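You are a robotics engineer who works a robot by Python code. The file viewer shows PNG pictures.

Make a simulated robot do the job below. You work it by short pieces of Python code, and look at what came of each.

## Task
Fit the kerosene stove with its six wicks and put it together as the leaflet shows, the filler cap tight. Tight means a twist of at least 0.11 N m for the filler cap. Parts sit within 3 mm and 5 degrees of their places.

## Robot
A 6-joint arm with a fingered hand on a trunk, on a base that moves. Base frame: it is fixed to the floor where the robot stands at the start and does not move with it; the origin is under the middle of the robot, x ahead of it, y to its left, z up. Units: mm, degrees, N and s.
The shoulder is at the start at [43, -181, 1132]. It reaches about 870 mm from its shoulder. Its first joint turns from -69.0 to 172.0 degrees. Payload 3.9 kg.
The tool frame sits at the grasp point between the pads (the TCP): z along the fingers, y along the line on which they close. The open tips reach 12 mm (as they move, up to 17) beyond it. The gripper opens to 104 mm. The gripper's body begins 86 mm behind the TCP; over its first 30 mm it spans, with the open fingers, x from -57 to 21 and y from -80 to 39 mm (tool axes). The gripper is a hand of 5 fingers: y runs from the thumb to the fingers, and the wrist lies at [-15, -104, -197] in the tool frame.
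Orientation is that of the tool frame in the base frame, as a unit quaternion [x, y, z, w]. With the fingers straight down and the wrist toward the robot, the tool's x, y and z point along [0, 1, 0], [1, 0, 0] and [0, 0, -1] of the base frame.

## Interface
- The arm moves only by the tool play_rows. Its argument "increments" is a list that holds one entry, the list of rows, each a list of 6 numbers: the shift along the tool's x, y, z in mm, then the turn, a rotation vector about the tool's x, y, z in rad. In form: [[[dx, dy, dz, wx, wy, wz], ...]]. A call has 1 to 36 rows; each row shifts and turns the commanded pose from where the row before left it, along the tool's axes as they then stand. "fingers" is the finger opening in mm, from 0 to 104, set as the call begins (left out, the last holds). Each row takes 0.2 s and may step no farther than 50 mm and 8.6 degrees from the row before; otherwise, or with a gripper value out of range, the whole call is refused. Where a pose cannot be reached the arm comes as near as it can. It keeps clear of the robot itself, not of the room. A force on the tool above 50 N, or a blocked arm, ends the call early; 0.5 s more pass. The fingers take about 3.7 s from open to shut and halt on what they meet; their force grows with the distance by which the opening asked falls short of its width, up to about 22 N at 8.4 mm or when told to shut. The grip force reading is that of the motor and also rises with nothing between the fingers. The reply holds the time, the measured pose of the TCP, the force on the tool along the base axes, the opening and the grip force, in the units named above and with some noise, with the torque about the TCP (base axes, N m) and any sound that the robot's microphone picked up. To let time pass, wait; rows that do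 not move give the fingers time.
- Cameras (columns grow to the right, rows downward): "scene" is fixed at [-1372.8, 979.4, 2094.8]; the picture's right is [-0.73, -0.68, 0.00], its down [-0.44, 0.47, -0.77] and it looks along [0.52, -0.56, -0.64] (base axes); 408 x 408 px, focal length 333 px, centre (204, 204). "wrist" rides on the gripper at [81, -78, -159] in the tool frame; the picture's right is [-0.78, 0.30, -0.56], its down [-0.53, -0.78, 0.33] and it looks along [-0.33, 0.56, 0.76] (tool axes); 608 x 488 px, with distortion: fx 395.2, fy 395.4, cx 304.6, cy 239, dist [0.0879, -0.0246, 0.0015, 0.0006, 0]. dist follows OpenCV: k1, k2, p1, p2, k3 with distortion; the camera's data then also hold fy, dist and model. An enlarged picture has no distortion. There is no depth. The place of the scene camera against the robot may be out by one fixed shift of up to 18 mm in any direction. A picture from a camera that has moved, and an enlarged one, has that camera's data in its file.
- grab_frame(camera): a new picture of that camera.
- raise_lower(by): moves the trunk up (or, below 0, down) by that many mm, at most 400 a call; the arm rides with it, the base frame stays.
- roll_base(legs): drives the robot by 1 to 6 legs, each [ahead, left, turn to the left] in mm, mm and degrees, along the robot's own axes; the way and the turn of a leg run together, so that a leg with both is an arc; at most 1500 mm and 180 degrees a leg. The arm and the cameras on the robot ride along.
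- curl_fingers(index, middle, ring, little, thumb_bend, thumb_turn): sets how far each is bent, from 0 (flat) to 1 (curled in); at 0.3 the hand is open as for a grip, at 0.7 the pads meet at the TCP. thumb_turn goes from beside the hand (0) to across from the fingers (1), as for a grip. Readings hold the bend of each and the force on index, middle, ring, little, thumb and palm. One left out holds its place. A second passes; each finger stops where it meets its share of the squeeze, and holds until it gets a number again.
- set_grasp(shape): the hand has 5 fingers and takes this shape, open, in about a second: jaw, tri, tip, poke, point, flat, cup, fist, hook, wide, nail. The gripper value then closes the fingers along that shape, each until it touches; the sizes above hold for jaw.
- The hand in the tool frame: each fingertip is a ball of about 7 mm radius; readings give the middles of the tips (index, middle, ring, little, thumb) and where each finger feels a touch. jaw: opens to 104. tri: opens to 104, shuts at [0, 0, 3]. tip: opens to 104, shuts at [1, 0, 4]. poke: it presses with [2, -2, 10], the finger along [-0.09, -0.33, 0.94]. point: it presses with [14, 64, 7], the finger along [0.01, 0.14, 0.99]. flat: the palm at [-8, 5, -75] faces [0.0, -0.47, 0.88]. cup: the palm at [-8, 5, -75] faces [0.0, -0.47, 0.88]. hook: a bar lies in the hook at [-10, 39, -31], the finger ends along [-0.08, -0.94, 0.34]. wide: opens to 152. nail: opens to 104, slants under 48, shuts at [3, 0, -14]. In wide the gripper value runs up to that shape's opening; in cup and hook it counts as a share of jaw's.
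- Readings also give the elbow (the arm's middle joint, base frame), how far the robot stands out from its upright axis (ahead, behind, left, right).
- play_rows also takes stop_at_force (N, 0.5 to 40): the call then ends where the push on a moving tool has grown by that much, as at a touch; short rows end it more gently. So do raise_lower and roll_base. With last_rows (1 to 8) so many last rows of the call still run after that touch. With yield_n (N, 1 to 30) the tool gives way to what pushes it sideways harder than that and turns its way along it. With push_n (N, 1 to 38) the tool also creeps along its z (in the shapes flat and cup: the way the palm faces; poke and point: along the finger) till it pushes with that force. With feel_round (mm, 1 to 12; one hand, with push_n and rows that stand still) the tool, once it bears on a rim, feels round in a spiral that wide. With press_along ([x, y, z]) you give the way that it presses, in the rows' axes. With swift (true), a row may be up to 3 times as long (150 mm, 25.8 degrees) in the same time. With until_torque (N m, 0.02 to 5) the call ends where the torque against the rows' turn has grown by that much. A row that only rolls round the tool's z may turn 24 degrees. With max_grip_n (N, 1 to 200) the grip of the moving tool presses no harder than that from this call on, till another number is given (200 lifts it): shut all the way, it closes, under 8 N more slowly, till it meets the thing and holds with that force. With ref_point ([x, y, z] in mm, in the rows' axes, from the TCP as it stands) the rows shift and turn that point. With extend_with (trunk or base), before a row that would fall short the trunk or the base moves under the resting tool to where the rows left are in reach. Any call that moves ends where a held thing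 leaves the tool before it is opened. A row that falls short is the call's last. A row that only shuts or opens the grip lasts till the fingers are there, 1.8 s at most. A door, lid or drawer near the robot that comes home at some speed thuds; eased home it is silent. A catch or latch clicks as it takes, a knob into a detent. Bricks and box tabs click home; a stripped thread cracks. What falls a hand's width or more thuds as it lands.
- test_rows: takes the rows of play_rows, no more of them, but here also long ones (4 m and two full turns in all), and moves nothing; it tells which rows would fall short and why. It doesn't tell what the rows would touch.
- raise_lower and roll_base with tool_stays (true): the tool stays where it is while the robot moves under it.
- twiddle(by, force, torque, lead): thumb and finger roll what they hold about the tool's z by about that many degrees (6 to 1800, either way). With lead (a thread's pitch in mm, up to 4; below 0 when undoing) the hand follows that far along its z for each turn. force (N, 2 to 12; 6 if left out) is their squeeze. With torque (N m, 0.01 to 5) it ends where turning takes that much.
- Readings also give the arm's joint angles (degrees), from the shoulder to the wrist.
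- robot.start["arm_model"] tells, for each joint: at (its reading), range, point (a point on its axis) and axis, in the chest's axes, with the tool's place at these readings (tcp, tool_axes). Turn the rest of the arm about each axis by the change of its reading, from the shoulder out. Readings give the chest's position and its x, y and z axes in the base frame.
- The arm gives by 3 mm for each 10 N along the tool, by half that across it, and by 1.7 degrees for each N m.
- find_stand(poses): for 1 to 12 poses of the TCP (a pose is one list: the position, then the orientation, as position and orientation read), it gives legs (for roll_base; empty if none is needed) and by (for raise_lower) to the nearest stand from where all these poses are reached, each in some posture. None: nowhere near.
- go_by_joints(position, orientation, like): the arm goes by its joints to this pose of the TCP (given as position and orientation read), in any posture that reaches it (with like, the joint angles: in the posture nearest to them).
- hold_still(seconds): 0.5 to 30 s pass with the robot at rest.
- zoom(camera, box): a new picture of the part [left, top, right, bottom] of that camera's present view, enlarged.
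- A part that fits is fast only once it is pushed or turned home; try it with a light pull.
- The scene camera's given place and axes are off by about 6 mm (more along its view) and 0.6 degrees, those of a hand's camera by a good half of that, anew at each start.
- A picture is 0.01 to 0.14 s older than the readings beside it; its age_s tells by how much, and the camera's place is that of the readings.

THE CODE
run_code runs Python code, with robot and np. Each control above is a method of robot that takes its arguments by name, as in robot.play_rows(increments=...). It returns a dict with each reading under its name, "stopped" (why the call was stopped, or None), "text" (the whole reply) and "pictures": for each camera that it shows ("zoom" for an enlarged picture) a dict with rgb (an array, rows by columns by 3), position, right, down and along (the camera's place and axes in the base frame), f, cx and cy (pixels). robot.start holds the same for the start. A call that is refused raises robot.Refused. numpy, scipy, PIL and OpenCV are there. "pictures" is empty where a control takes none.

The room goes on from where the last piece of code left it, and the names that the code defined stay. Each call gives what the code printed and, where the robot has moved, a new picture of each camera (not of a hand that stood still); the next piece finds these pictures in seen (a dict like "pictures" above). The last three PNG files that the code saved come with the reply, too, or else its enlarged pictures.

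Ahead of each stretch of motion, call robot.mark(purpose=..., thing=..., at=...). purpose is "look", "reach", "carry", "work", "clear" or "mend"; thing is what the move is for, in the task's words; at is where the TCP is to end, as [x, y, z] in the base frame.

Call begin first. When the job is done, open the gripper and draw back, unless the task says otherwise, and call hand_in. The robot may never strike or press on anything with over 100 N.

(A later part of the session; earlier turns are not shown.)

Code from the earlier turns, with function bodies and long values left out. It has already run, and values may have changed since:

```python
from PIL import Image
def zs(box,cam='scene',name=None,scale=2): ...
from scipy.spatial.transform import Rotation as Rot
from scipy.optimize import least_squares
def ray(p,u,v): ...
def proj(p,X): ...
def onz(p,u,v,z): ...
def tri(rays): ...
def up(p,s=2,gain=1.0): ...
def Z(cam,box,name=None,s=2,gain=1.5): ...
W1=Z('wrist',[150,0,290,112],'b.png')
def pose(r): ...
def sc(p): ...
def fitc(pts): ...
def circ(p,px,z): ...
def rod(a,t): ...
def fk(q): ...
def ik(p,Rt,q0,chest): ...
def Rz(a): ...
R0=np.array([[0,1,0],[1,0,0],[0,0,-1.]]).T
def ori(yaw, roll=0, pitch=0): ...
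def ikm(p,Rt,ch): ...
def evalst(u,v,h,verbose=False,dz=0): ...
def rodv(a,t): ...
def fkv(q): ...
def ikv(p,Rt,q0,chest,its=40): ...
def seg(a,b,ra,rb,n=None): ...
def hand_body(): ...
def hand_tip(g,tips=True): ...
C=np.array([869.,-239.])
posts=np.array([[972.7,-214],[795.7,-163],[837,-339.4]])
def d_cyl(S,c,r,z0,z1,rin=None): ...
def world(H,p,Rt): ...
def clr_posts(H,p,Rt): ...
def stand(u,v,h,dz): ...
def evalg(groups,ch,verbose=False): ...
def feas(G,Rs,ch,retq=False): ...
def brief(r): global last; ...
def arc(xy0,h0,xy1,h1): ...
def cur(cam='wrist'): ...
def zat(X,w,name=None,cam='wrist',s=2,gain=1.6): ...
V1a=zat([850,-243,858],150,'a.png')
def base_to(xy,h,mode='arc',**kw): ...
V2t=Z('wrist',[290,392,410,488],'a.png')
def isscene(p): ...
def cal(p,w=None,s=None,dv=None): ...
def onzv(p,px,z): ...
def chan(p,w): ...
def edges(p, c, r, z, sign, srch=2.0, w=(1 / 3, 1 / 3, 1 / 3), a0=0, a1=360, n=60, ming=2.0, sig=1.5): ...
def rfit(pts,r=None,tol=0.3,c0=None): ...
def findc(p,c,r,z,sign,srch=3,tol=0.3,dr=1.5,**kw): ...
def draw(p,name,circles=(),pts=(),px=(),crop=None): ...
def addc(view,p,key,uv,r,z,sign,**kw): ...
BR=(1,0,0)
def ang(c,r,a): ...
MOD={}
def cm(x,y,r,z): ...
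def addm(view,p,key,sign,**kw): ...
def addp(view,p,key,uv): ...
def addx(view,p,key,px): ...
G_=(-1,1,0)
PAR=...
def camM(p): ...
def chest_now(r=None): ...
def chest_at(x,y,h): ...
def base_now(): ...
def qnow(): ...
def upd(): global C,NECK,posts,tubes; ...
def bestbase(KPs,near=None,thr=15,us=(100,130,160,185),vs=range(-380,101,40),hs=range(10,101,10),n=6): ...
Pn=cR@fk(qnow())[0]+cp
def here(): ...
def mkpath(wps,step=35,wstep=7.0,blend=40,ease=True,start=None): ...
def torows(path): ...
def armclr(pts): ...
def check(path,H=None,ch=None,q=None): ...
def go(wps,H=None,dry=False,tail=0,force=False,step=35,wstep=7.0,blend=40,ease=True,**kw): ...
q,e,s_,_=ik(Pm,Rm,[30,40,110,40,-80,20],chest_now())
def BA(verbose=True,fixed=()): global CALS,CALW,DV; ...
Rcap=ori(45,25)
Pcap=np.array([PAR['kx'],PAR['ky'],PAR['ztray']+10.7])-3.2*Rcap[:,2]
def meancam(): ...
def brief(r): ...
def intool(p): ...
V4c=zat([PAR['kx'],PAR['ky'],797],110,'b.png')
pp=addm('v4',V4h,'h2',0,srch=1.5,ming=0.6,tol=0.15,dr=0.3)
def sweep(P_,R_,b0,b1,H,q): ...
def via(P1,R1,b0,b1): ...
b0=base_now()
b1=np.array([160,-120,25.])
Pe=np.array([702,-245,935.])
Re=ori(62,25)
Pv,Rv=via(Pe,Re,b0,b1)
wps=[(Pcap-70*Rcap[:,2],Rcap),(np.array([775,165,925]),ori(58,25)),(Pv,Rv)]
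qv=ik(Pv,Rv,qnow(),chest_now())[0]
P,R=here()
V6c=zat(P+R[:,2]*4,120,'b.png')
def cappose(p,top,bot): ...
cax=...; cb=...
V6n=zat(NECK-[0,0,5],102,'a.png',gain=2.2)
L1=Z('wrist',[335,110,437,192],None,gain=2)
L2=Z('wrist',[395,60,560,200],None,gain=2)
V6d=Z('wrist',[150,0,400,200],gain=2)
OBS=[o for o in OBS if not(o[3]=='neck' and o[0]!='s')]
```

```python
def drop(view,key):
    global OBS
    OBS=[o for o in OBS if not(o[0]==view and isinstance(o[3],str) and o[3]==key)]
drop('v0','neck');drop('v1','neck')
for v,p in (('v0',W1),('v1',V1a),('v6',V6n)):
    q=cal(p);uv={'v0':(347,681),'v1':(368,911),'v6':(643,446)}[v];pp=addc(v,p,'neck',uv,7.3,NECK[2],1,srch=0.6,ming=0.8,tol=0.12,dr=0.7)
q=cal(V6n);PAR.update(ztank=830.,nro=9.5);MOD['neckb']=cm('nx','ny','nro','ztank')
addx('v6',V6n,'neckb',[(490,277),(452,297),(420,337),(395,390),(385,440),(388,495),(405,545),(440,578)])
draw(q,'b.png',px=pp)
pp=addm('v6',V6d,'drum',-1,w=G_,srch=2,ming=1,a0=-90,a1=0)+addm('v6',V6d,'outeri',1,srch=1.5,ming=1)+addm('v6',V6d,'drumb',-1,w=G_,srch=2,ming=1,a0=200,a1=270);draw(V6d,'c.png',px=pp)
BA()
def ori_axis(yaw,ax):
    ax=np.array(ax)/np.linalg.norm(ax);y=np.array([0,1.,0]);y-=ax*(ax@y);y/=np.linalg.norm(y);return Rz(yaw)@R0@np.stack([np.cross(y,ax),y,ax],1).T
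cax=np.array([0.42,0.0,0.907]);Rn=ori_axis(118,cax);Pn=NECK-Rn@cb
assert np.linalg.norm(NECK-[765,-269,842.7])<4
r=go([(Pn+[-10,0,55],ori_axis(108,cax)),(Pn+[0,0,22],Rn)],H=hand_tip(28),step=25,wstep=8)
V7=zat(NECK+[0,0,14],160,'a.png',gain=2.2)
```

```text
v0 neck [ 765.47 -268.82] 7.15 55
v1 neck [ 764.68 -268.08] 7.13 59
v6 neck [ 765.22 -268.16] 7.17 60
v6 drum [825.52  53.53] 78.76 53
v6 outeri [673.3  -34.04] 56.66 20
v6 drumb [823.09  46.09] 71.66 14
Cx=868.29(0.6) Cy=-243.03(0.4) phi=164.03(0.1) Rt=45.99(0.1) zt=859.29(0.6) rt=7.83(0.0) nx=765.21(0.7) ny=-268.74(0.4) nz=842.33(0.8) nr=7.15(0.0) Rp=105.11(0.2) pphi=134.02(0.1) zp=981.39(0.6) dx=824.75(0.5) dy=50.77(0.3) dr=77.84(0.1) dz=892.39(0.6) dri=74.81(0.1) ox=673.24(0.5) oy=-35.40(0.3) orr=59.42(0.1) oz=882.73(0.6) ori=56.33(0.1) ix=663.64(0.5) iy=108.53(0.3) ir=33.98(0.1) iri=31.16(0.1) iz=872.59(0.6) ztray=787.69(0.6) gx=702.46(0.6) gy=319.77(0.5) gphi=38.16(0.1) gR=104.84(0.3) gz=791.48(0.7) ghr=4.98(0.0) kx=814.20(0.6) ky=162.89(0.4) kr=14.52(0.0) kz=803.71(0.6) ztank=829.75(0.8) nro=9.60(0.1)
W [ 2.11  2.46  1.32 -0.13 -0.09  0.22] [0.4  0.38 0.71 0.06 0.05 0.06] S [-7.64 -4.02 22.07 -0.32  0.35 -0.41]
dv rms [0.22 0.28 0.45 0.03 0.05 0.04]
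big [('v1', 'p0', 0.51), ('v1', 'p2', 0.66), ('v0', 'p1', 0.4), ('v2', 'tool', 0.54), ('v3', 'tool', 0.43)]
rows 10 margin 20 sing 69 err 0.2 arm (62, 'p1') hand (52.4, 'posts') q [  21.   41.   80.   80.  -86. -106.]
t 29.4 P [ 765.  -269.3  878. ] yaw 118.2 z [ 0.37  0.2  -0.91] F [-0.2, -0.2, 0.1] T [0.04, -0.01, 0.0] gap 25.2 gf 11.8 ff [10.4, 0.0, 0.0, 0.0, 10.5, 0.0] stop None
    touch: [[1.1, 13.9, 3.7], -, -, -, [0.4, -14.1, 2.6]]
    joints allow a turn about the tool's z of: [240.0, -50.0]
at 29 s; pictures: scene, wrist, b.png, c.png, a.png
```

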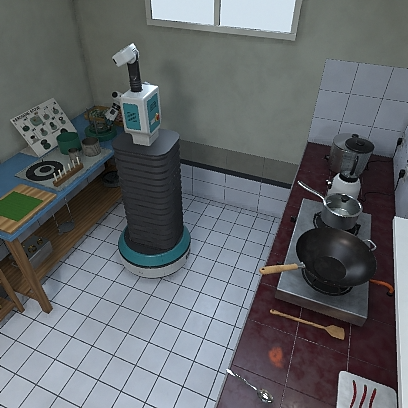

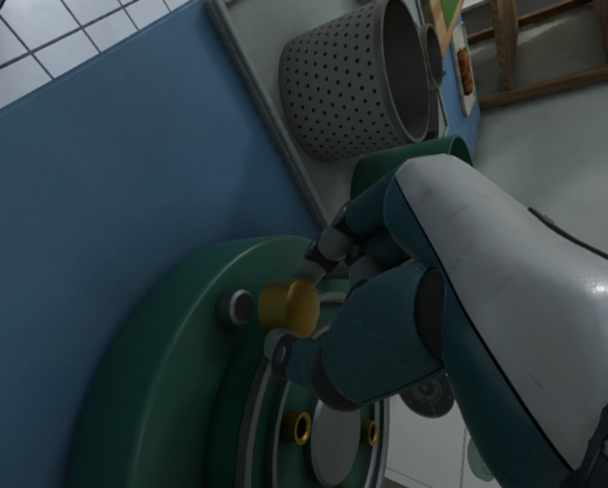

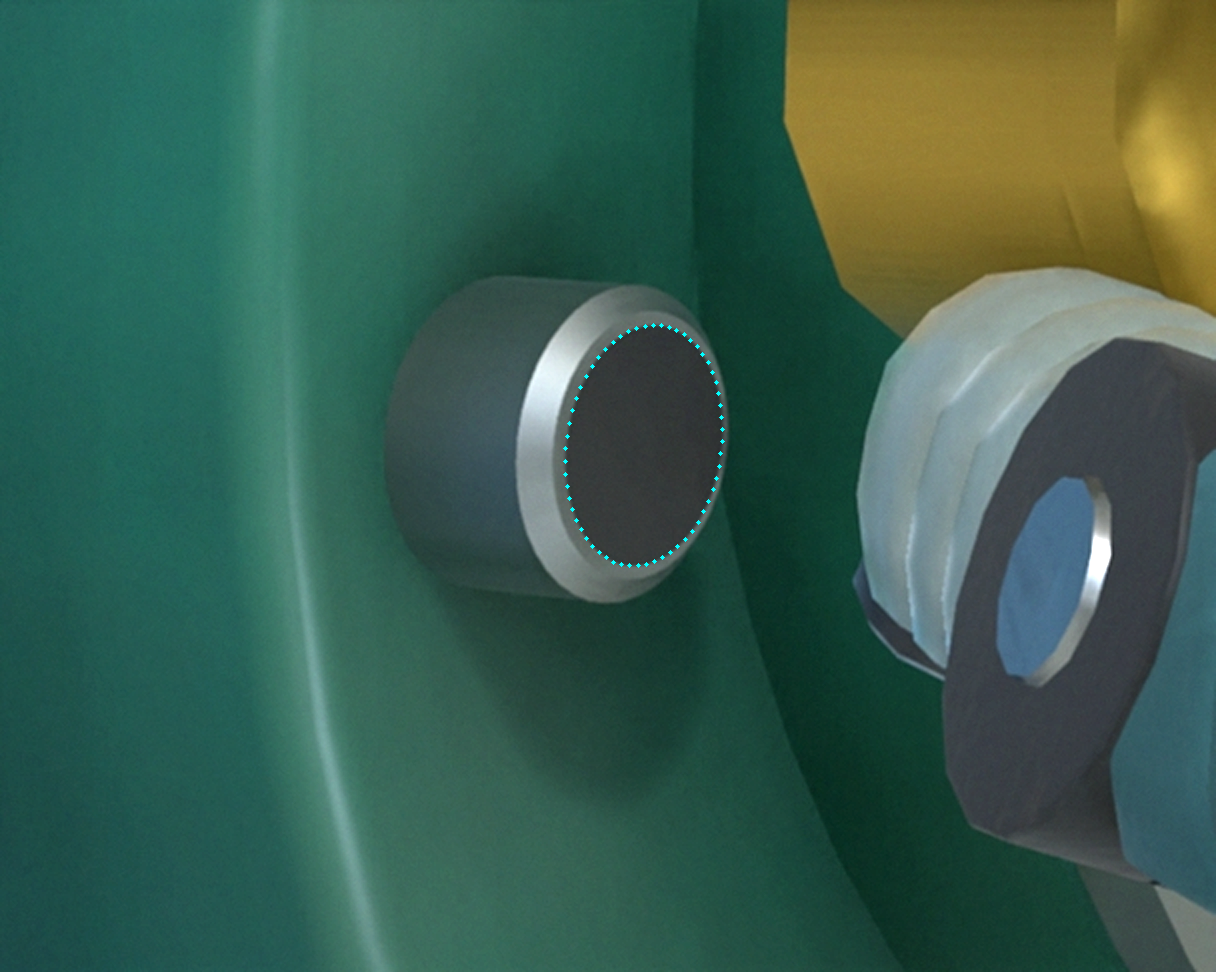

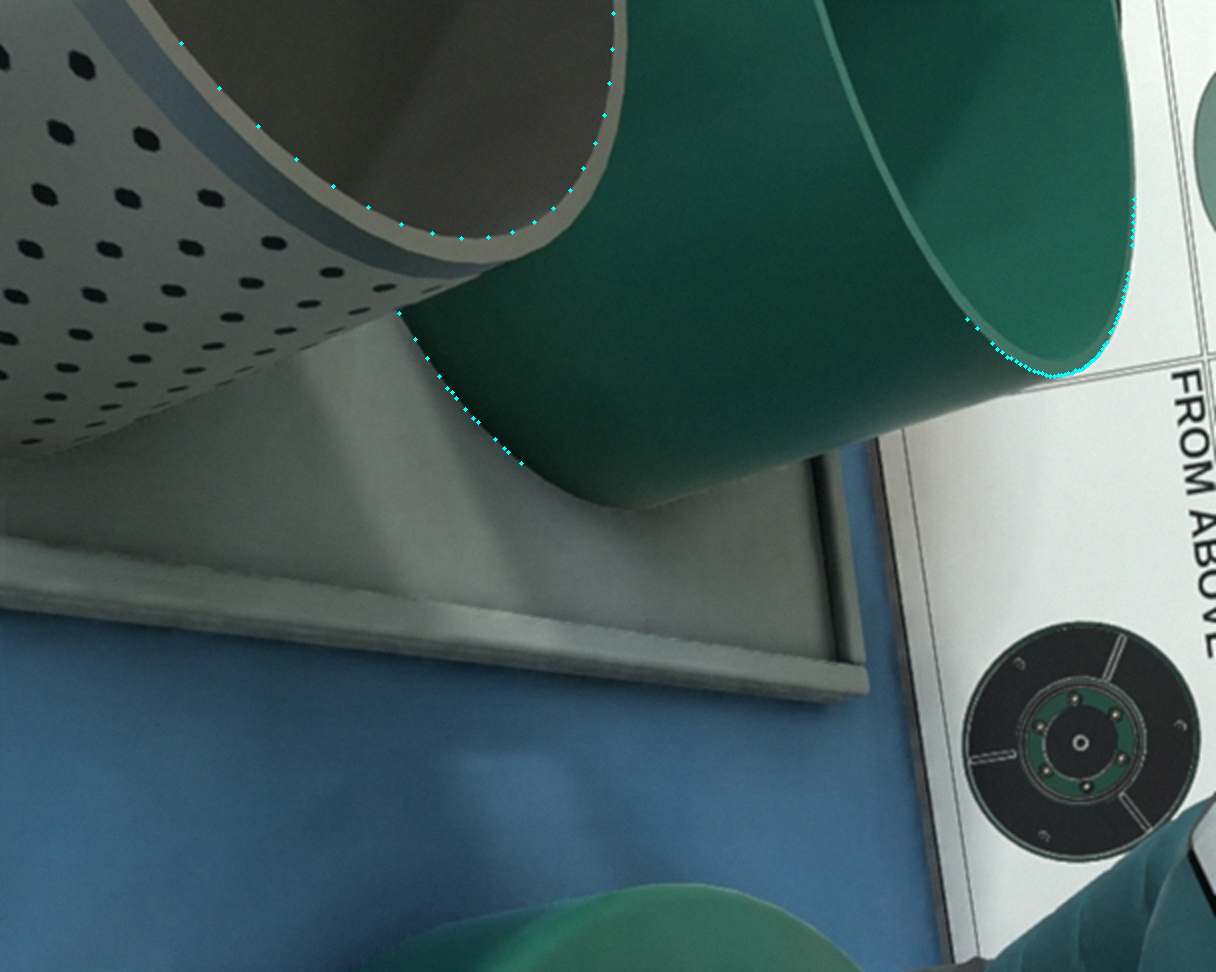

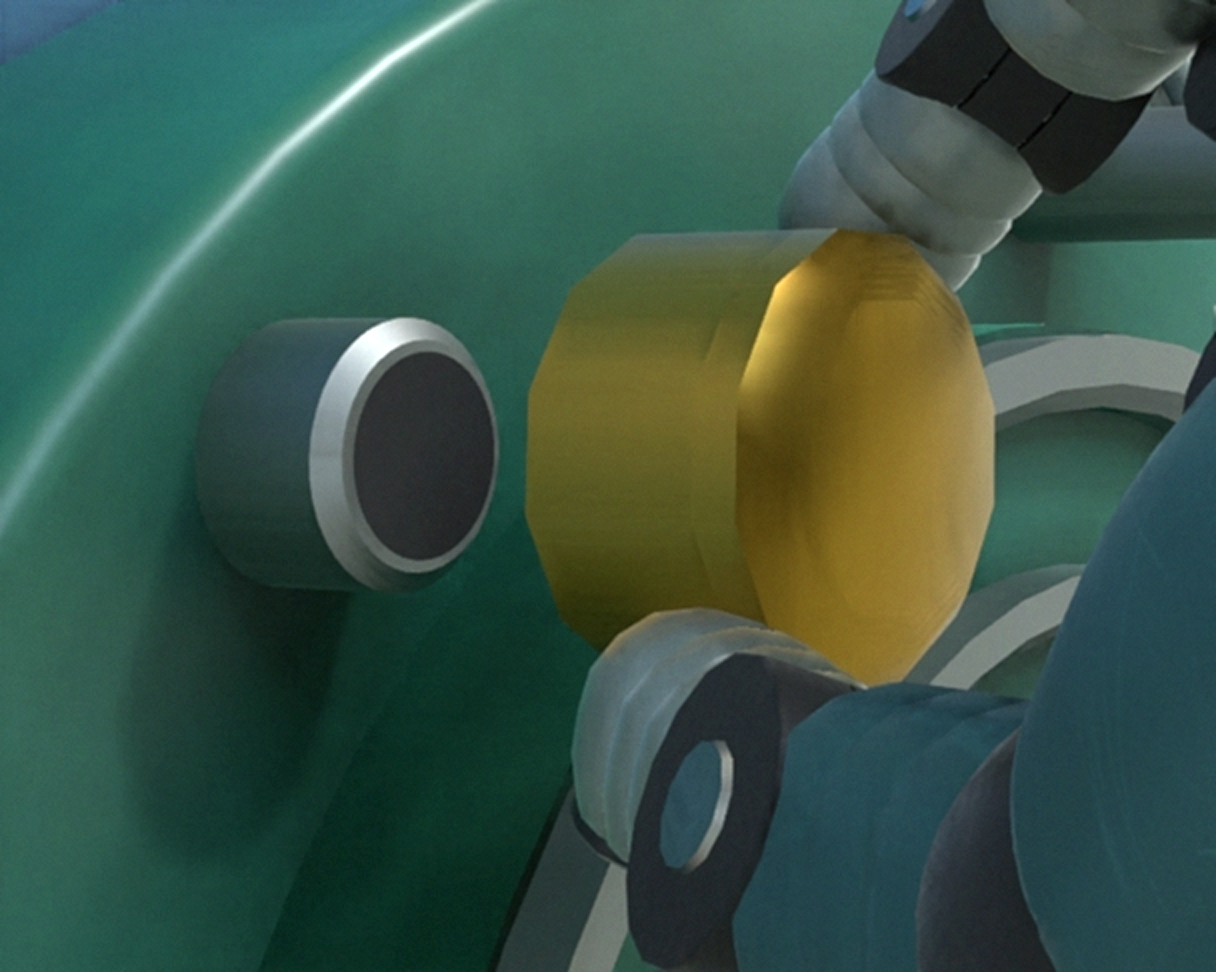

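```python
V7t=Z('wrist',[220,350,392,488],gain=2.2);V7o=Z('wrist',[260,0,480,176],gain=2)
addm('v7',V7,'neck',1,srch=0.7,ming=0.8,tol=0.12,dr=0.5)
pp=addm('v7',V7t,'t1',-1,w=BR,srch=1.3)+addm('v7',V7t,'t4',-1,w=BR,srch=1.3);draw(V7t,'b.png',px=pp)
pp=addm('v7',V7o,'outeri',1,srch=1.5,ming=1);draw(V7o,'c.png',px=pp)
BA()
def posefrom(view,p):
    # tool pose from the adjusted camera pose of a view
    T,M,_,_=meancam();dv=DV[view];Mc=Rot.from_rotvec(np.radians(dv[3:])).as_matrix()@camM(p);R_=Mc@M.T;return p['position']+dv[:3]-R_@T,R_
P7,R7=posefrom('v7',V7);print(P7,last['position'],'neck-capbottom',NECK-(P7+R7@cb))
# stove rims
q=cal(V1a,dv=DV['v1']);q2=cal(V2t,dv=DV['v2']);q7=cal(V7t,dv=DV['v7'])
def ringfit(sets,r0,z0):
    s=least_squares(lambda x:np.concatenate([np.linalg.norm(onzv(q_,np.array(px,float),x[1])[:,:2]-C,axis=1)-x[0] for q_,px in sets]),[r0,z0]);return s.x,np.abs(s.fun).max().round(2)
print('boss top',ringfit([(q,[(486,360),(585,253),(793,460),(690,563),(520,460)])],28,855))
print('boss foot',ringfit([(q,[(456,380),(680,594),(560,545)])],30,850))
print('ring1 top out',ringfit([(q,[(268,290),(490,68),(963,550),(750,770)])],64,853))
print('ring1 top in',ringfit([(q,[(288,290),(490,88),(943,550),(750,751)])],61,853))
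print('ring1 foot out',ringfit([(q,[(255,320),(740,787),(480,685)])],64,850))
print('ring2 top out',ringfit([(q,[(143,250),(1056,610),(790,883),(480,770)])],85,853))
print('ring2 top in',ringfit([(q,[(171,250),(790,858),(480,748)])],81,853))
draw(q,'a.png',circles=[(C,r_,854) for r_ in (60,64,79,85)])
```

```text
v7 neck [ 765.7  -268.94] 7.19 60
v7 t1 [ 836.14 -275.01] 7.86 60
v7 t4 [ 902.84 -210.75] 7.86 40
v7 outeri [673.88 -34.76] 56.39 55
Cx=868.38(0.4) Cy=-243.11(0.3) phi=164.03(0.1) Rt=46.00(0.0) zt=859.26(0.5) rt=7.83(0.0) nx=765.45(0.4) ny=-268.82(0.3) nz=842.10(0.5) nr=7.16(0.0) Rp=105.13(0.2) pphi=134.02(0.1) zp=981.32(0.5) dx=824.94(0.4) dy=50.67(0.3) dr=77.84(0.1) dz=892.27(0.5) dri=74.82(0.1) ox=673.43(0.4) oy=-35.48(0.2) orr=59.41(0.1) oz=882.59(0.5) ori=56.31(0.1) ix=663.84(0.4) iy=108.43(0.3) ir=33.97(0.1) iri=31.16(0.1) iz=872.46(0.5) ztray=787.59(0.5) gx=702.67(0.5) gy=319.64(0.4) gphi=38.16(0.1) gR=104.86(0.3) gz=791.37(0.6) ghr=4.98(0.0) kx=814.41(0.4) ky=162.78(0.3) kr=14.52(0.0) kz=803.60(0.5) ztank=829.50(0.5) nro=9.60(0.1)
W [ 2.03  2.65  1.61 -0.1  -0.08  0.22] [0.38 0.32 0.56 0.05 0.05 0.05] S [-7.75 -3.9  22.34 -0.32  0.35 -0.4 ]
dv rms [0.2  0.27 0.48 0.03 0.04 0.05]
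big [('v1', 'p0', 0.48), ('v1', 'p2', 0.63), ('v0', 'p1', 0.38), ('v2', 'tool', 0.49), ('v3', 'tool', 0.43)]
[ 763.82 -269.61  878.  ] [765.0, -269.3, 878.0] neck-capbottom [  1.07   0.46 -22.32]
boss top (array([ 28.99, 856.66]), np.float64(0.61))
boss foot (array([ 31.7 , 852.16]), np.float64(0.09))
ring1 top out (array([ 65.01, 855.24]), np.float64(0.1))
ring1 top in (array([ 61.38, 854.67]), np.float64(0.31))
ring1 foot out (array([ 66.75, 853.25]), np.float64(0.22))
ring2 top out (array([ 84.62, 856.36]), np.float64(1.27))
ring2 top in (array([ 82.58, 859.59]), np.float64(0.1))
at 29 s; pictures: b.png, c.png, a.png
```

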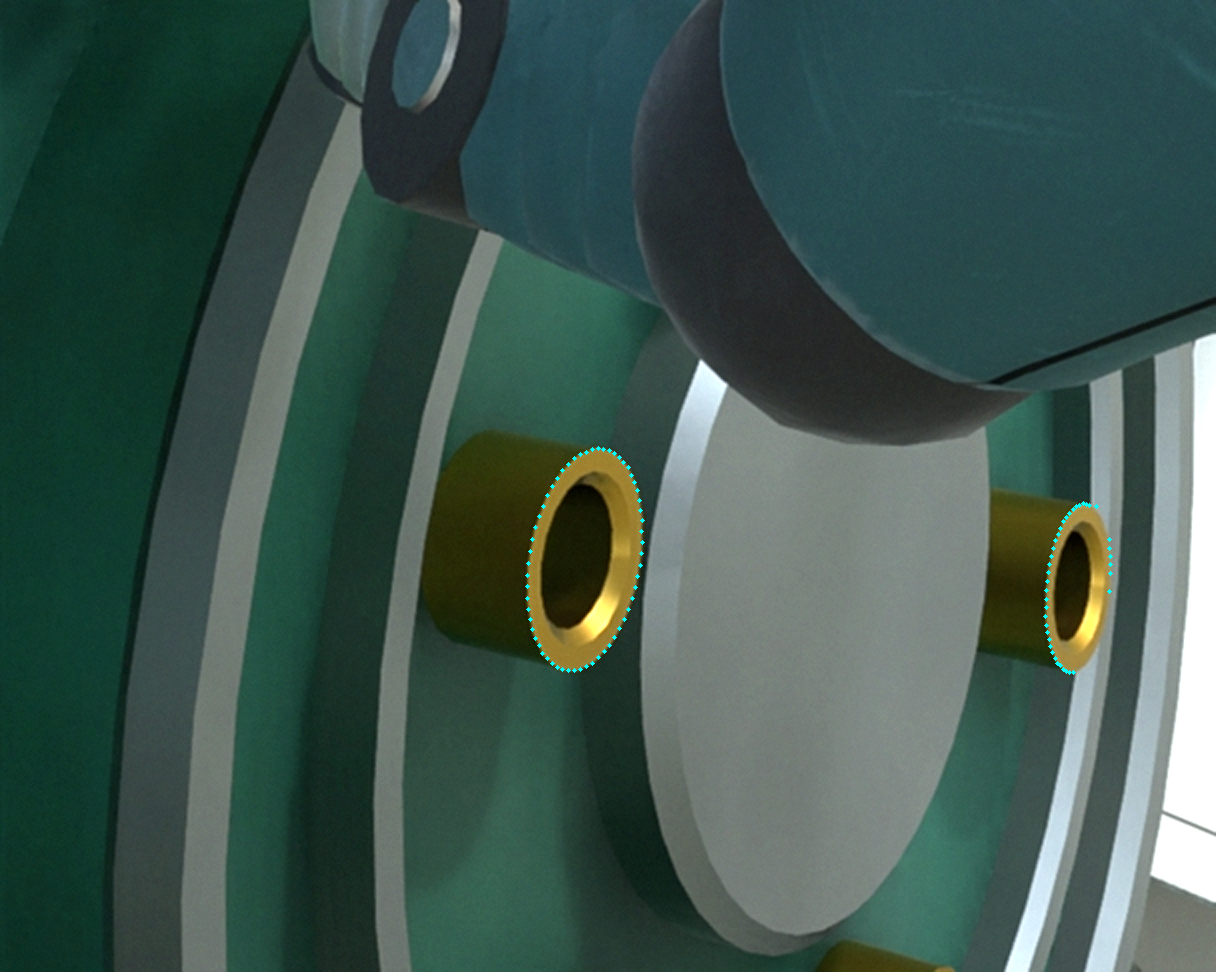

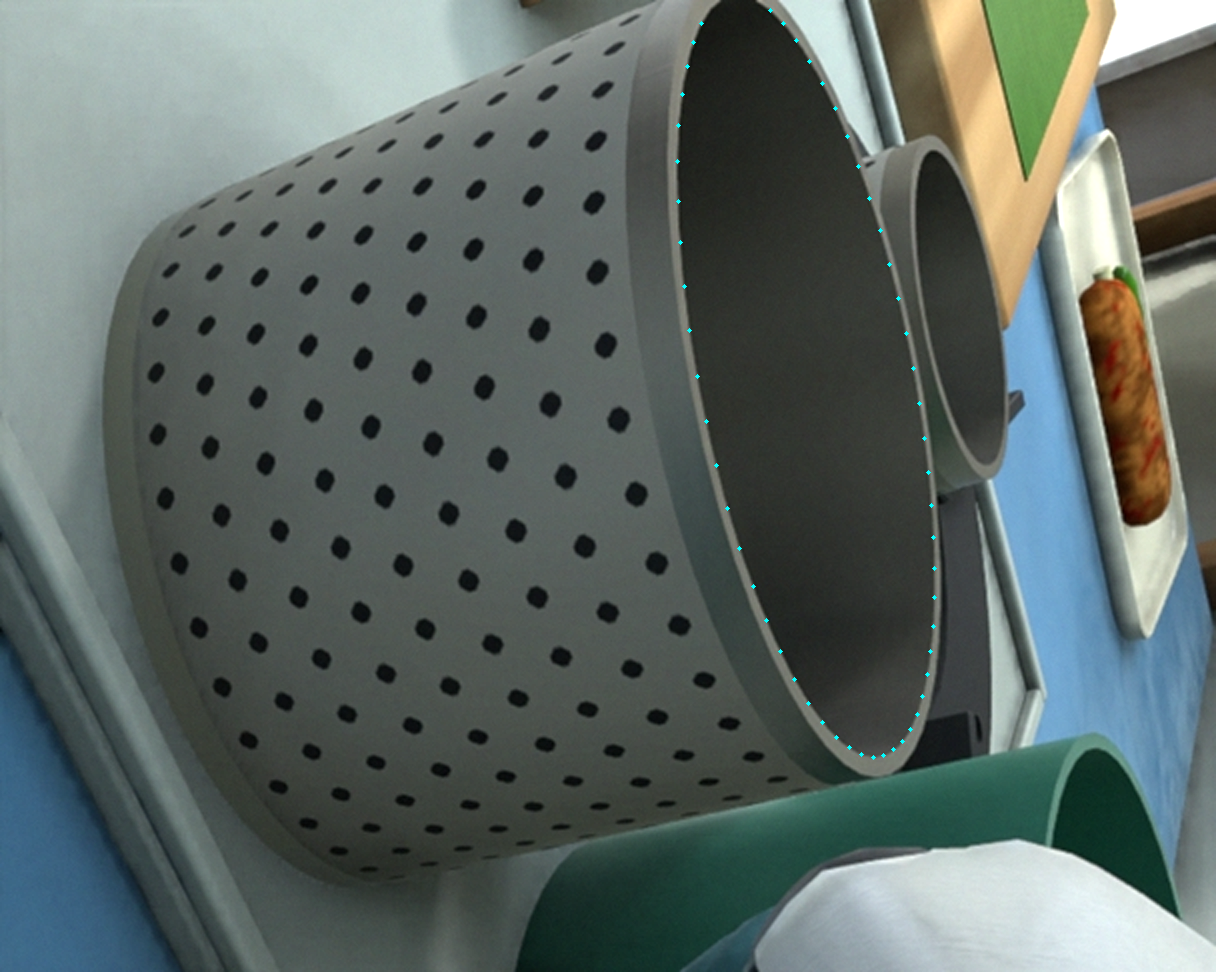

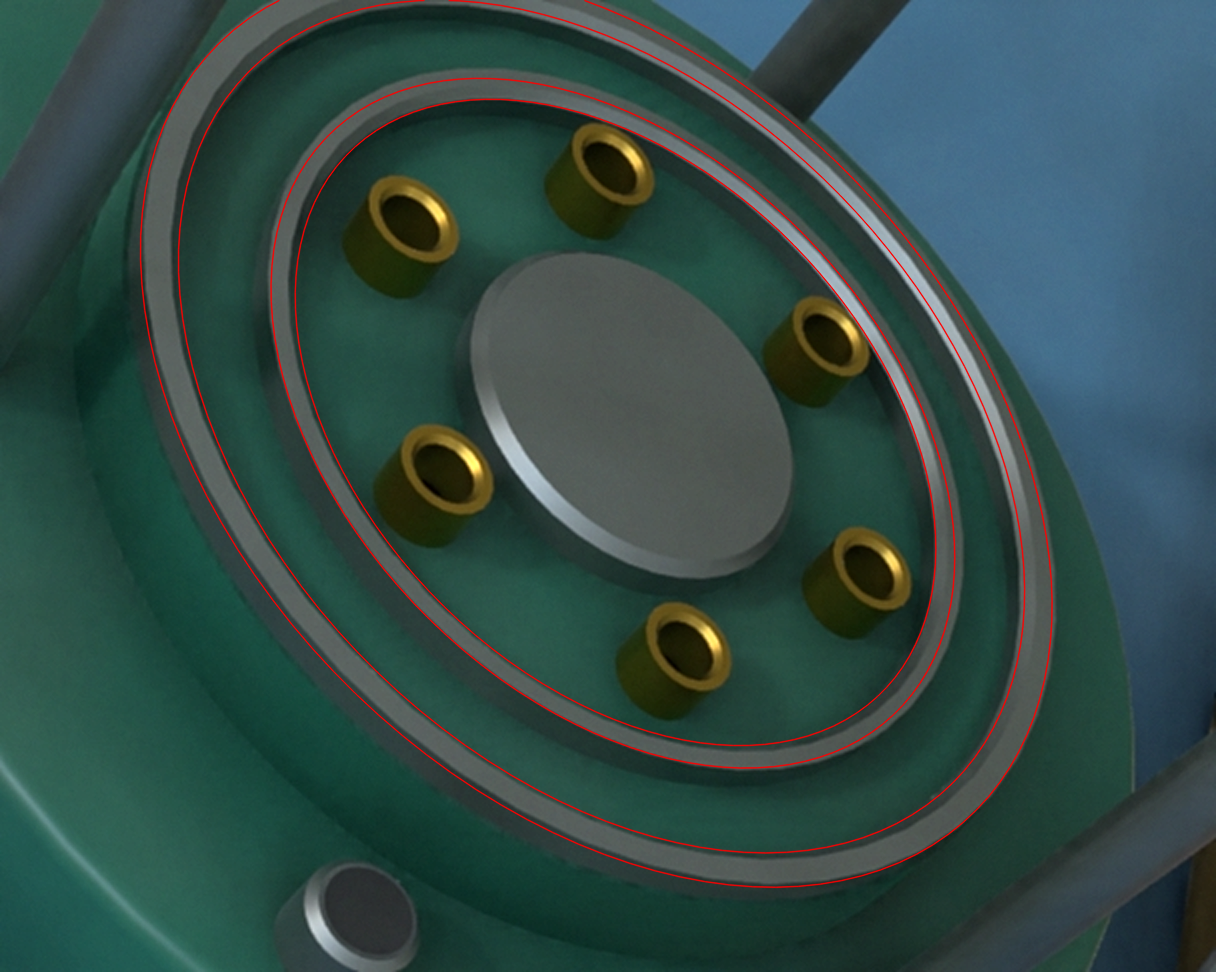

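```python
cb,cax_=cappose(V6c,{0:(622,123),1:(710,130),2:(785,217),3:(831,352),4:(830,494),5:(781,637),10:(490,340),9:(487,511),11:(541,200)},{0:(355,129),11:(268,201),10:(211,342),9:(207,503),8:(255,642)})
cb2,_=cappose(V7,{0:(838,229),1:(904,235),2:(960,299),3:(995,401),4:(994,506),5:(957,614),10:(738,391),9:(735,520),11:(776,285)},{0:(637,234),11:(571,288),10:(529,394),9:(525,515),8:(562,620)})
cb=(cb+cb2)/2;d=NECK-(P7+R7@cb);print(d)
P,R=here();d[:2]*=0.8
def line(pts,R_):
    return [[float(x) for x in np.r_[R_.T@(np.array(b,float)-a),0,0,0]] for a,b in zip(pts,pts[1:])]
zs_=[0,-5,-10,-15,-19]+list(np.arange(-21,-37,-1.5))
pts=[np.array([0,0,0.])]+[np.array([d[0],d[1],z]) for z in zs_[1:]]
r=brief(robot.play_rows(increments=[line(pts,R)],stop_at_force=4))
P,R=here();print('cap bottom',P+R@cb)
V8=zat(NECK+[0,0,2],160,'a.png',gain=2.2)
```

```text
cap bottom centre [ 5.09  0.02 12.91] axis [0.414, 0.004, 0.91] dev [-0.51 -0.57 -0.62] rms 2.7208098560604115
cap bottom centre [ 4.95  0.14 13.08] axis [0.411, 0.003, 0.912] dev [-0.45 -0.76 -0.63] rms 2.1480170361569857
[  0.88   0.33 -22.01]
t 32.7 P [ 764.8 -268.2  847.8] yaw 118.2 z [ 0.37  0.2  -0.91] F [-1.0, 0.1, 0.8] T [-0.01, 0.0, 0.02] gap 24.9 gf 12.1 ff [11.5, 0.0, 0.0, 0.1, 10.7, 0.1] stop stopped in row 14: the force on the tool changed by as much as was asked; the commanded pose now lies on the row's line, as far along as the tool got
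    touch: [[0.7, 14.0, 4.1], -, -, -, [-0.2, -14.8, 2.1]]
    joints allow a turn about the tool's z of: [270.0, -70.0]
    stopped in row 14: the force on the tool changed by as much as was asked; the commanded pose now lies on the row's line, as far along as the tool got
cap bottom [ 765.55 -267.72  833.9 ]
at 33 s; pictures: scene, wrist, a.png
```

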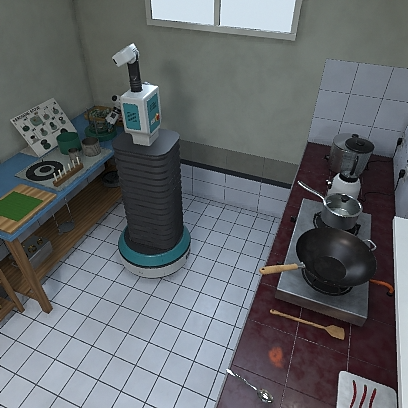

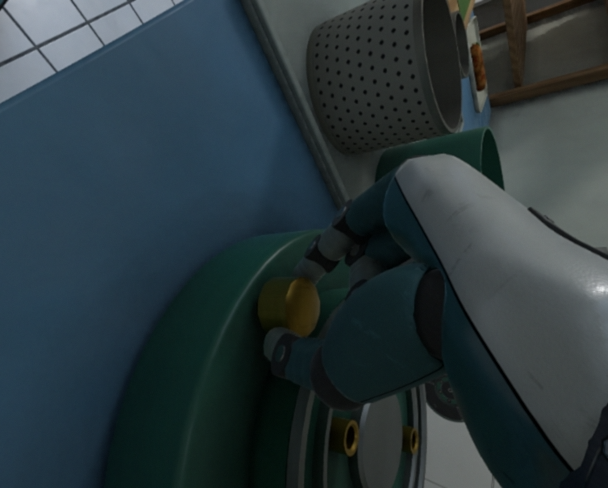

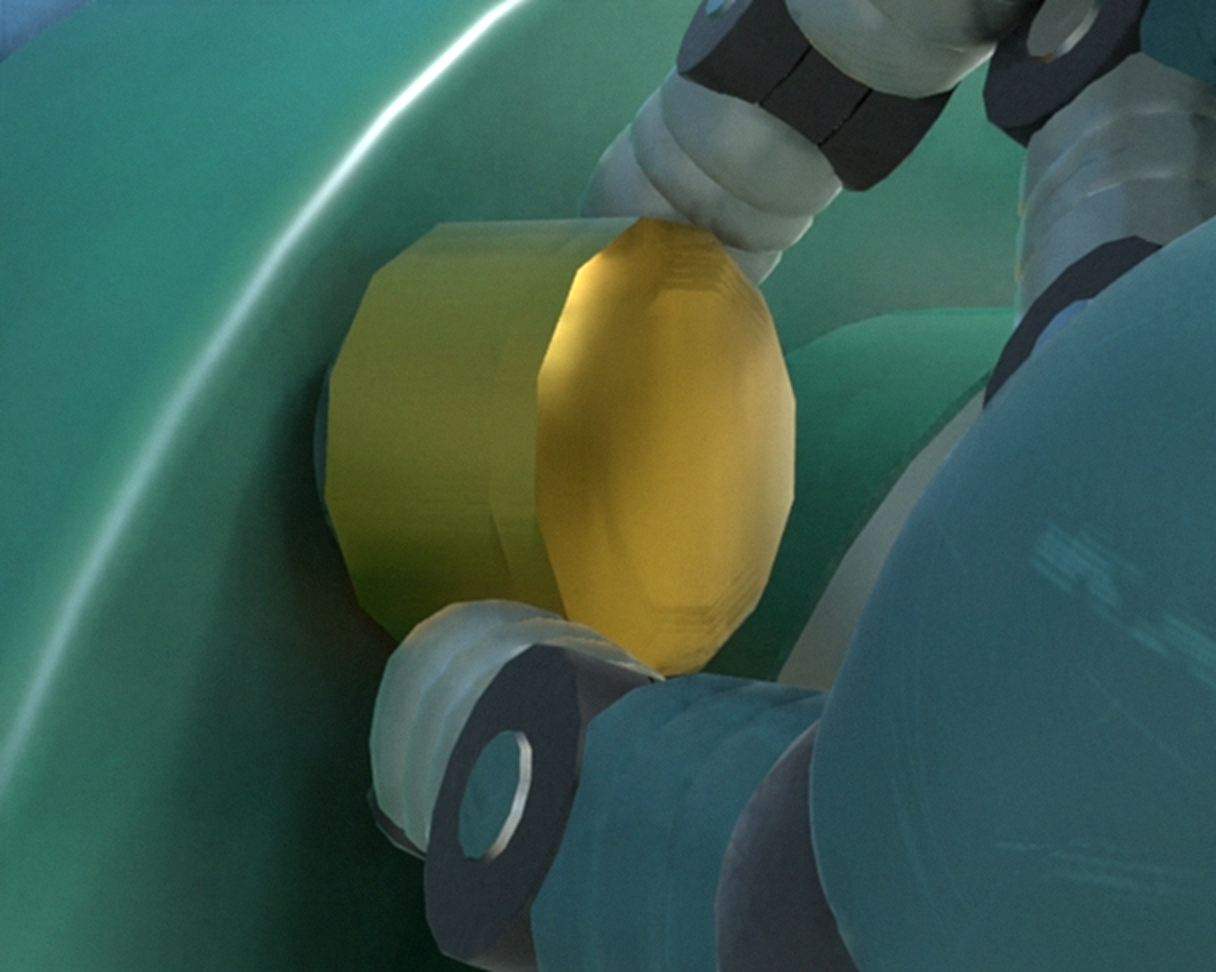

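```python
robot.mark(purpose='work',thing='filler cap',at=[765,-269,846])
P,R=here();ax=R.T@np.array([0,0,-1.])
rows=[[float(x) for x in np.r_[ax*dz,ax*np.radians(a)]] for dz,a in [(0.6,2),(0.2,5),(0.05,7),(0.05,7),(0.05,7),(0.05,5),(0.0,3)]]
r=brief(robot.play_rows(increments=[rows],ref_point=[float(x) for x in cb],until_torque=0.15))
P,R=here();print('cap bottom',P+R@cb)
V9=zat(NECK+[0,0,2],160,'a.png',gain=2.2)
for yw in (75,82,90):
  for g in (28,36):
    S=world(hand_tip(g),[*NECK[:2],844],ori(yw));print(yw,g,clr_posts(hand_tip(g),[*NECK[:2],844],ori(yw)),d_cyl(S,C,85.5,780,856).min())
```

```text
t 34.4 P [ 765.1 -269.9  848.5] yaw 82.2 z [ 0.42 -0.05 -0.91] F [0.4, 1.6, 0.6] T [0.0, -0.02, 0.0] gap 24.8 gf 11.8 ff [11.0, 0.0, 0.0, 0.0, 10.4, 0.0] stop None
    touch: [[0.9, 14.0, 3.6], -, -, -, [0.0, -13.9, 2.7]]
    joints allow a turn about the tool's z of: [230.0, -110.0]
cap bottom [ 766.   -269.84  834.6 ]
75 28 30.097225772248645 4.973284658620713
75 36 30.097225772248645 3.976449545840765
82 28 26.378942375228505 7.632280559687175
82 36 26.378942375228505 6.959530642956096
90 28 18.39549207195674 8.648435266459153
90 36 18.39549207195674 8.648435266459153
at 34 s; pictures: scene, wrist, a.png
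```

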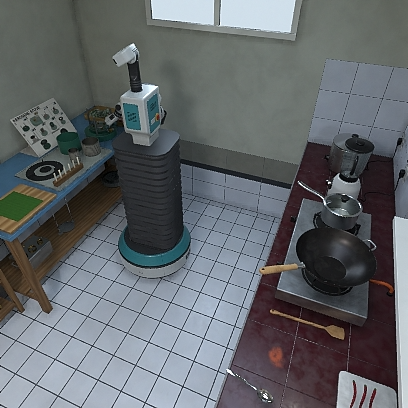

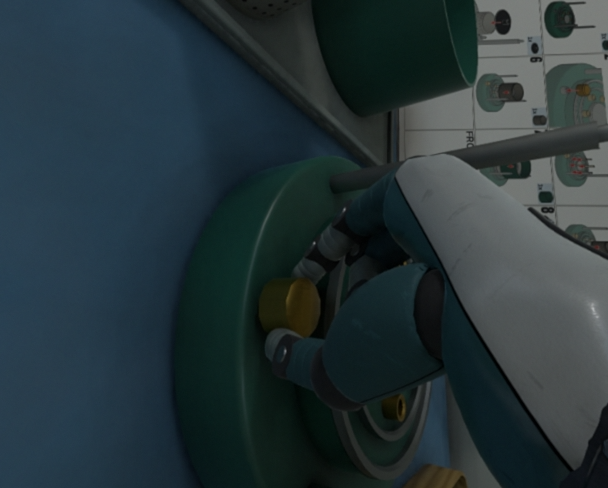

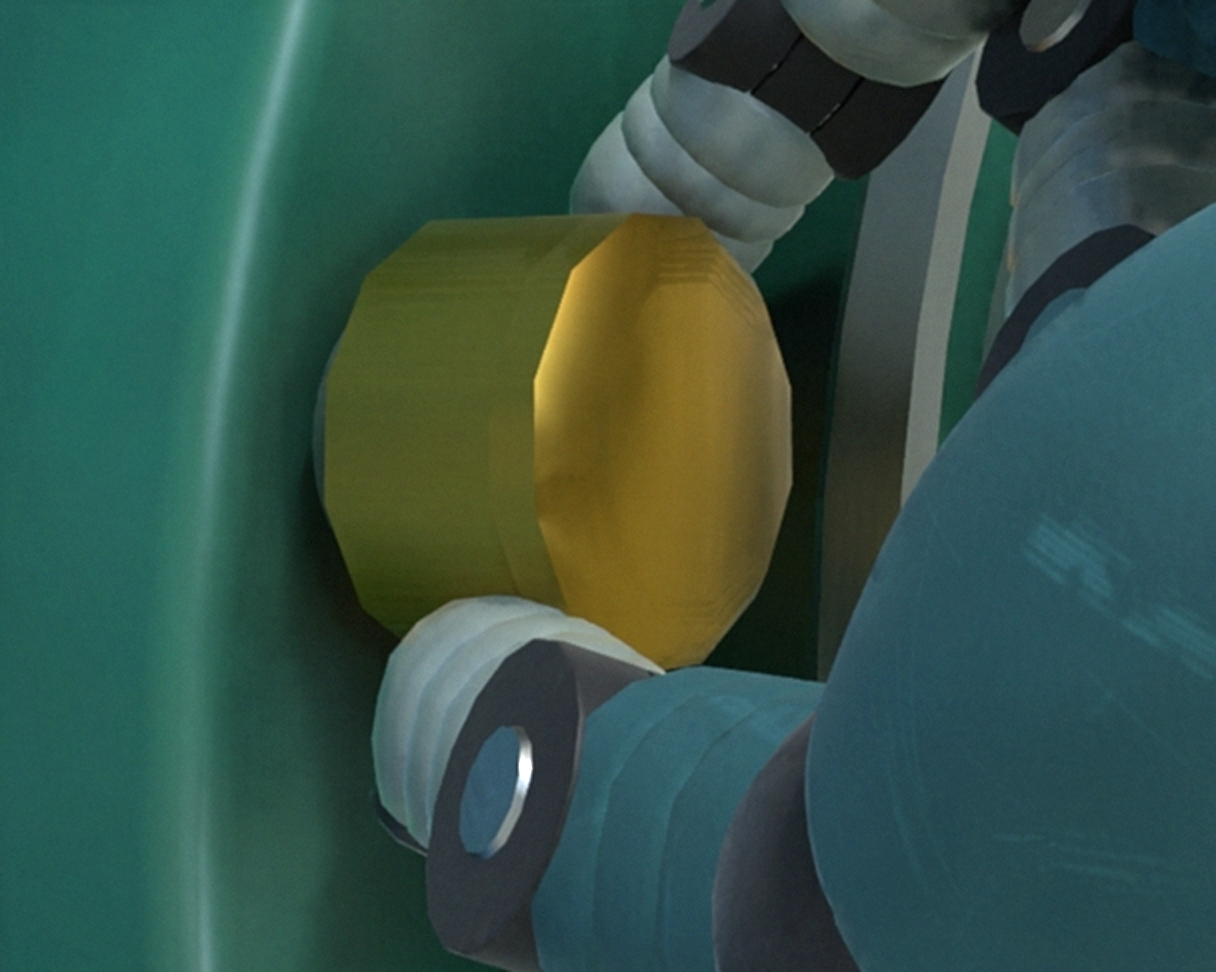

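```python
Ru=ori(85);Pu=np.array([*NECK[:2],847.0])-0.6*Ru[:,0]
path=mkpath([(Pu,Ru)],wstep=6);assert check(path,hand_tip(35))
r=brief(robot.play_rows(increments=[[[0.]*6]*2+torows(path)],fingers=35));print(r['fingertips'],Pu)
V10=zat(NECK+[0,0,2],160,'a.png',gain=2.2);draw(cal(V10),'a.png',circles=[(NECK,14.5,850.2),(NECK,14.5,834.2)])
S10=zat(NECK+[30,0,40],68,'b.png',cam='scene')
```

```text
rows 7 margin 28 sing 80 err 0.0 arm (29, 'p1') hand (23.7, 'posts') q [ 27.  34.  71.  66. -87. -69.]
t 37.2 P [ 766.3 -267.6  845.7] yaw 85.0 z [-0. -0. -1.] F [0.4, 0.8, 0.7] T [0.02, 0.0, -0.01] gap 35.9 gf 0.0 ff [0.0, 0.0, 0.1, 0.0, 0.0, 0.0] stop None
    joints allow a turn about the tool's z of: [220.0, -40.0]
[[-0.1, 24.2, 3.9], [-8.3, -4.1, -47.2], [-25.6, -7.3, -54.3], [-36.0, -8.0, -61.9], [-0.4, -24.2, 2.8]] [ 766.04 -268.87  847.  ]
at 37 s; pictures: scene, wrist, a.png, b.png
```

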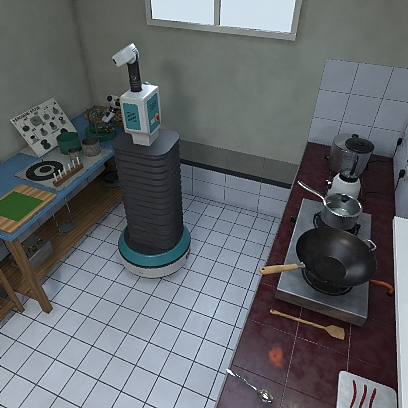

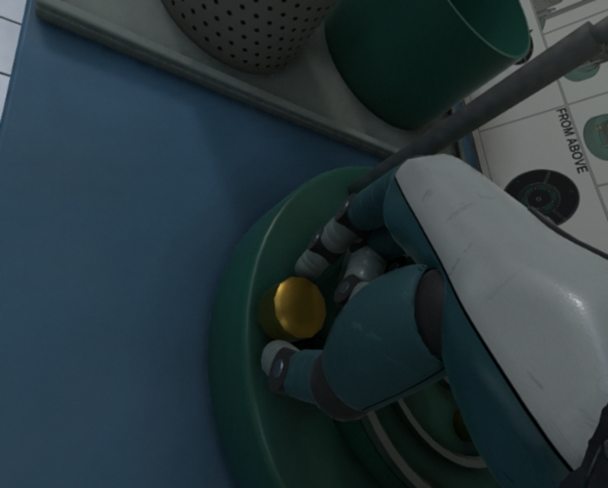

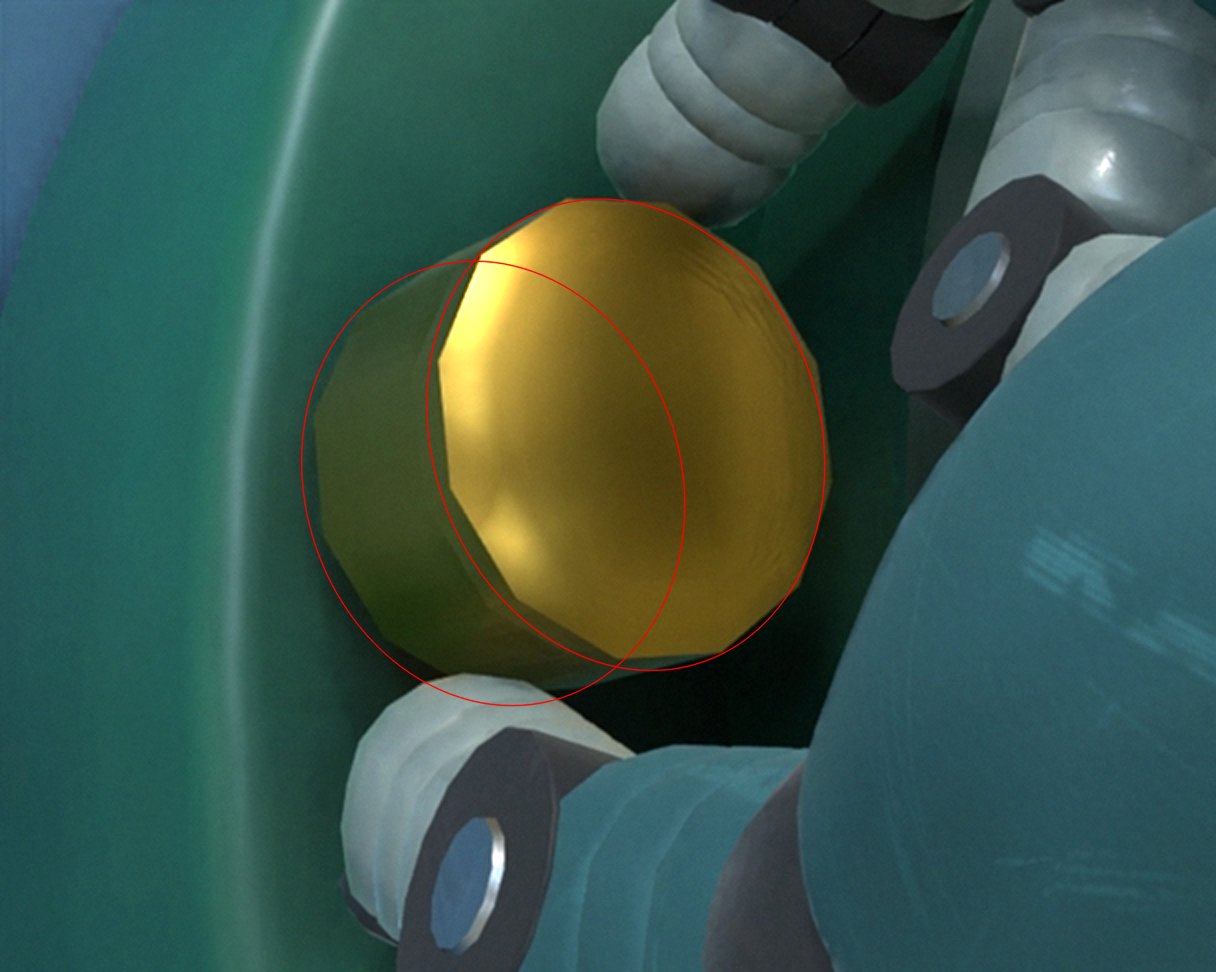

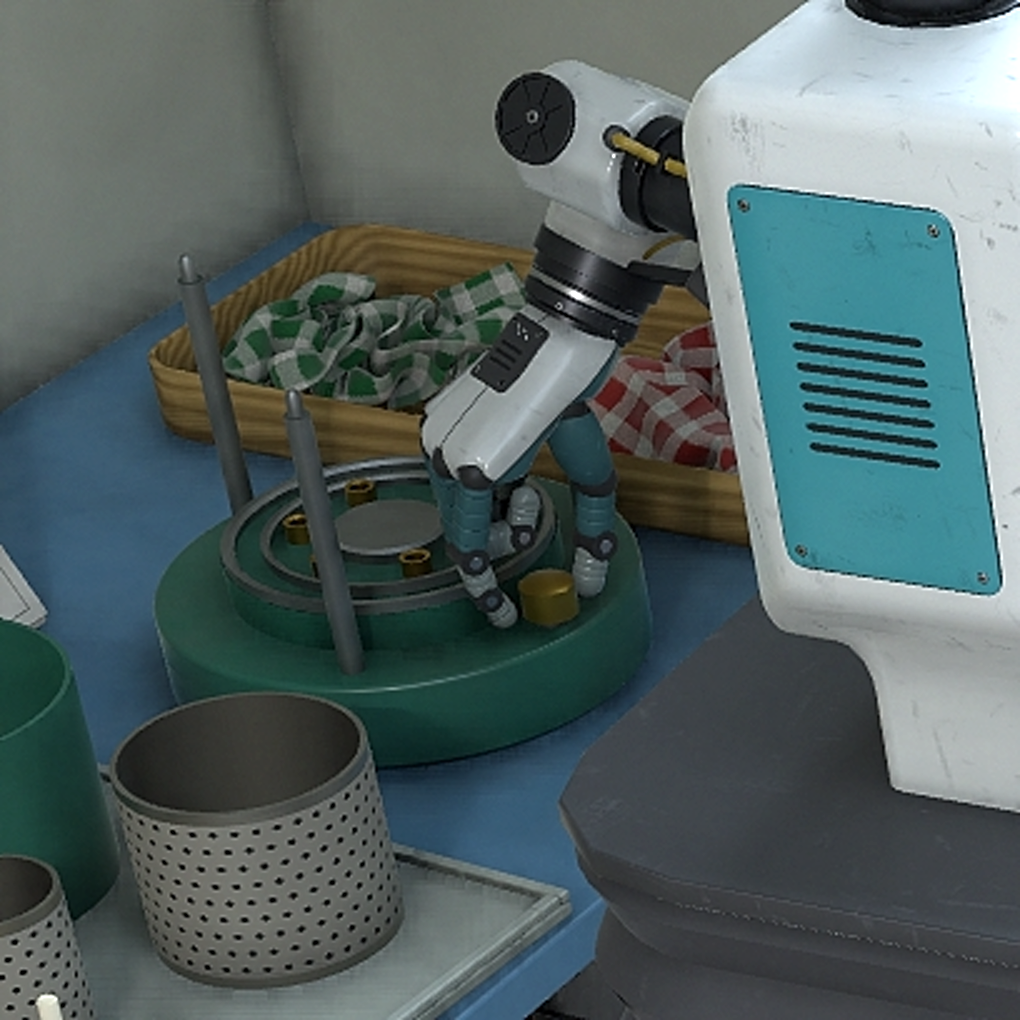

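```python
r=robot.twiddle(by=540,force=9,torque=0.16,lead=2.5);brief(r);print(r['fingertips'])
V11=zat(NECK+[0,0,2],160,'a.png',gain=2.2);draw(cal(V11),'a.png',circles=[(NECK,14.5,846.2),(NECK,14.5,830.2)])
```

```text
t 65.4 P [ 766.4 -267.7  841.9] yaw 85.0 z [ 0.   -0.01 -1.  ] F [0.0, 0.6, 1.9] T [-0.02, 0.0, 0.02] gap 31.5 gf 0.1 ff [0.3, 0.0, 0.1, 0.0, 1.0, 0.0] stop None
    mean force: [0.2, -0.1, -0.14]
    touch: [-, -, -, -, [-4.6, -27.1, 11.9]]
    fingers rolled: 540.0
    strokes: 13
[[7.3, 20.5, 3.6], [-7.4, -2.4, -47.9], [-24.6, -7.0, -58.1], [-36.1, -8.2, -64.4], [-8.0, -22.6, 3.5]]
at 65 s; pictures: scene, wrist, a.png
```

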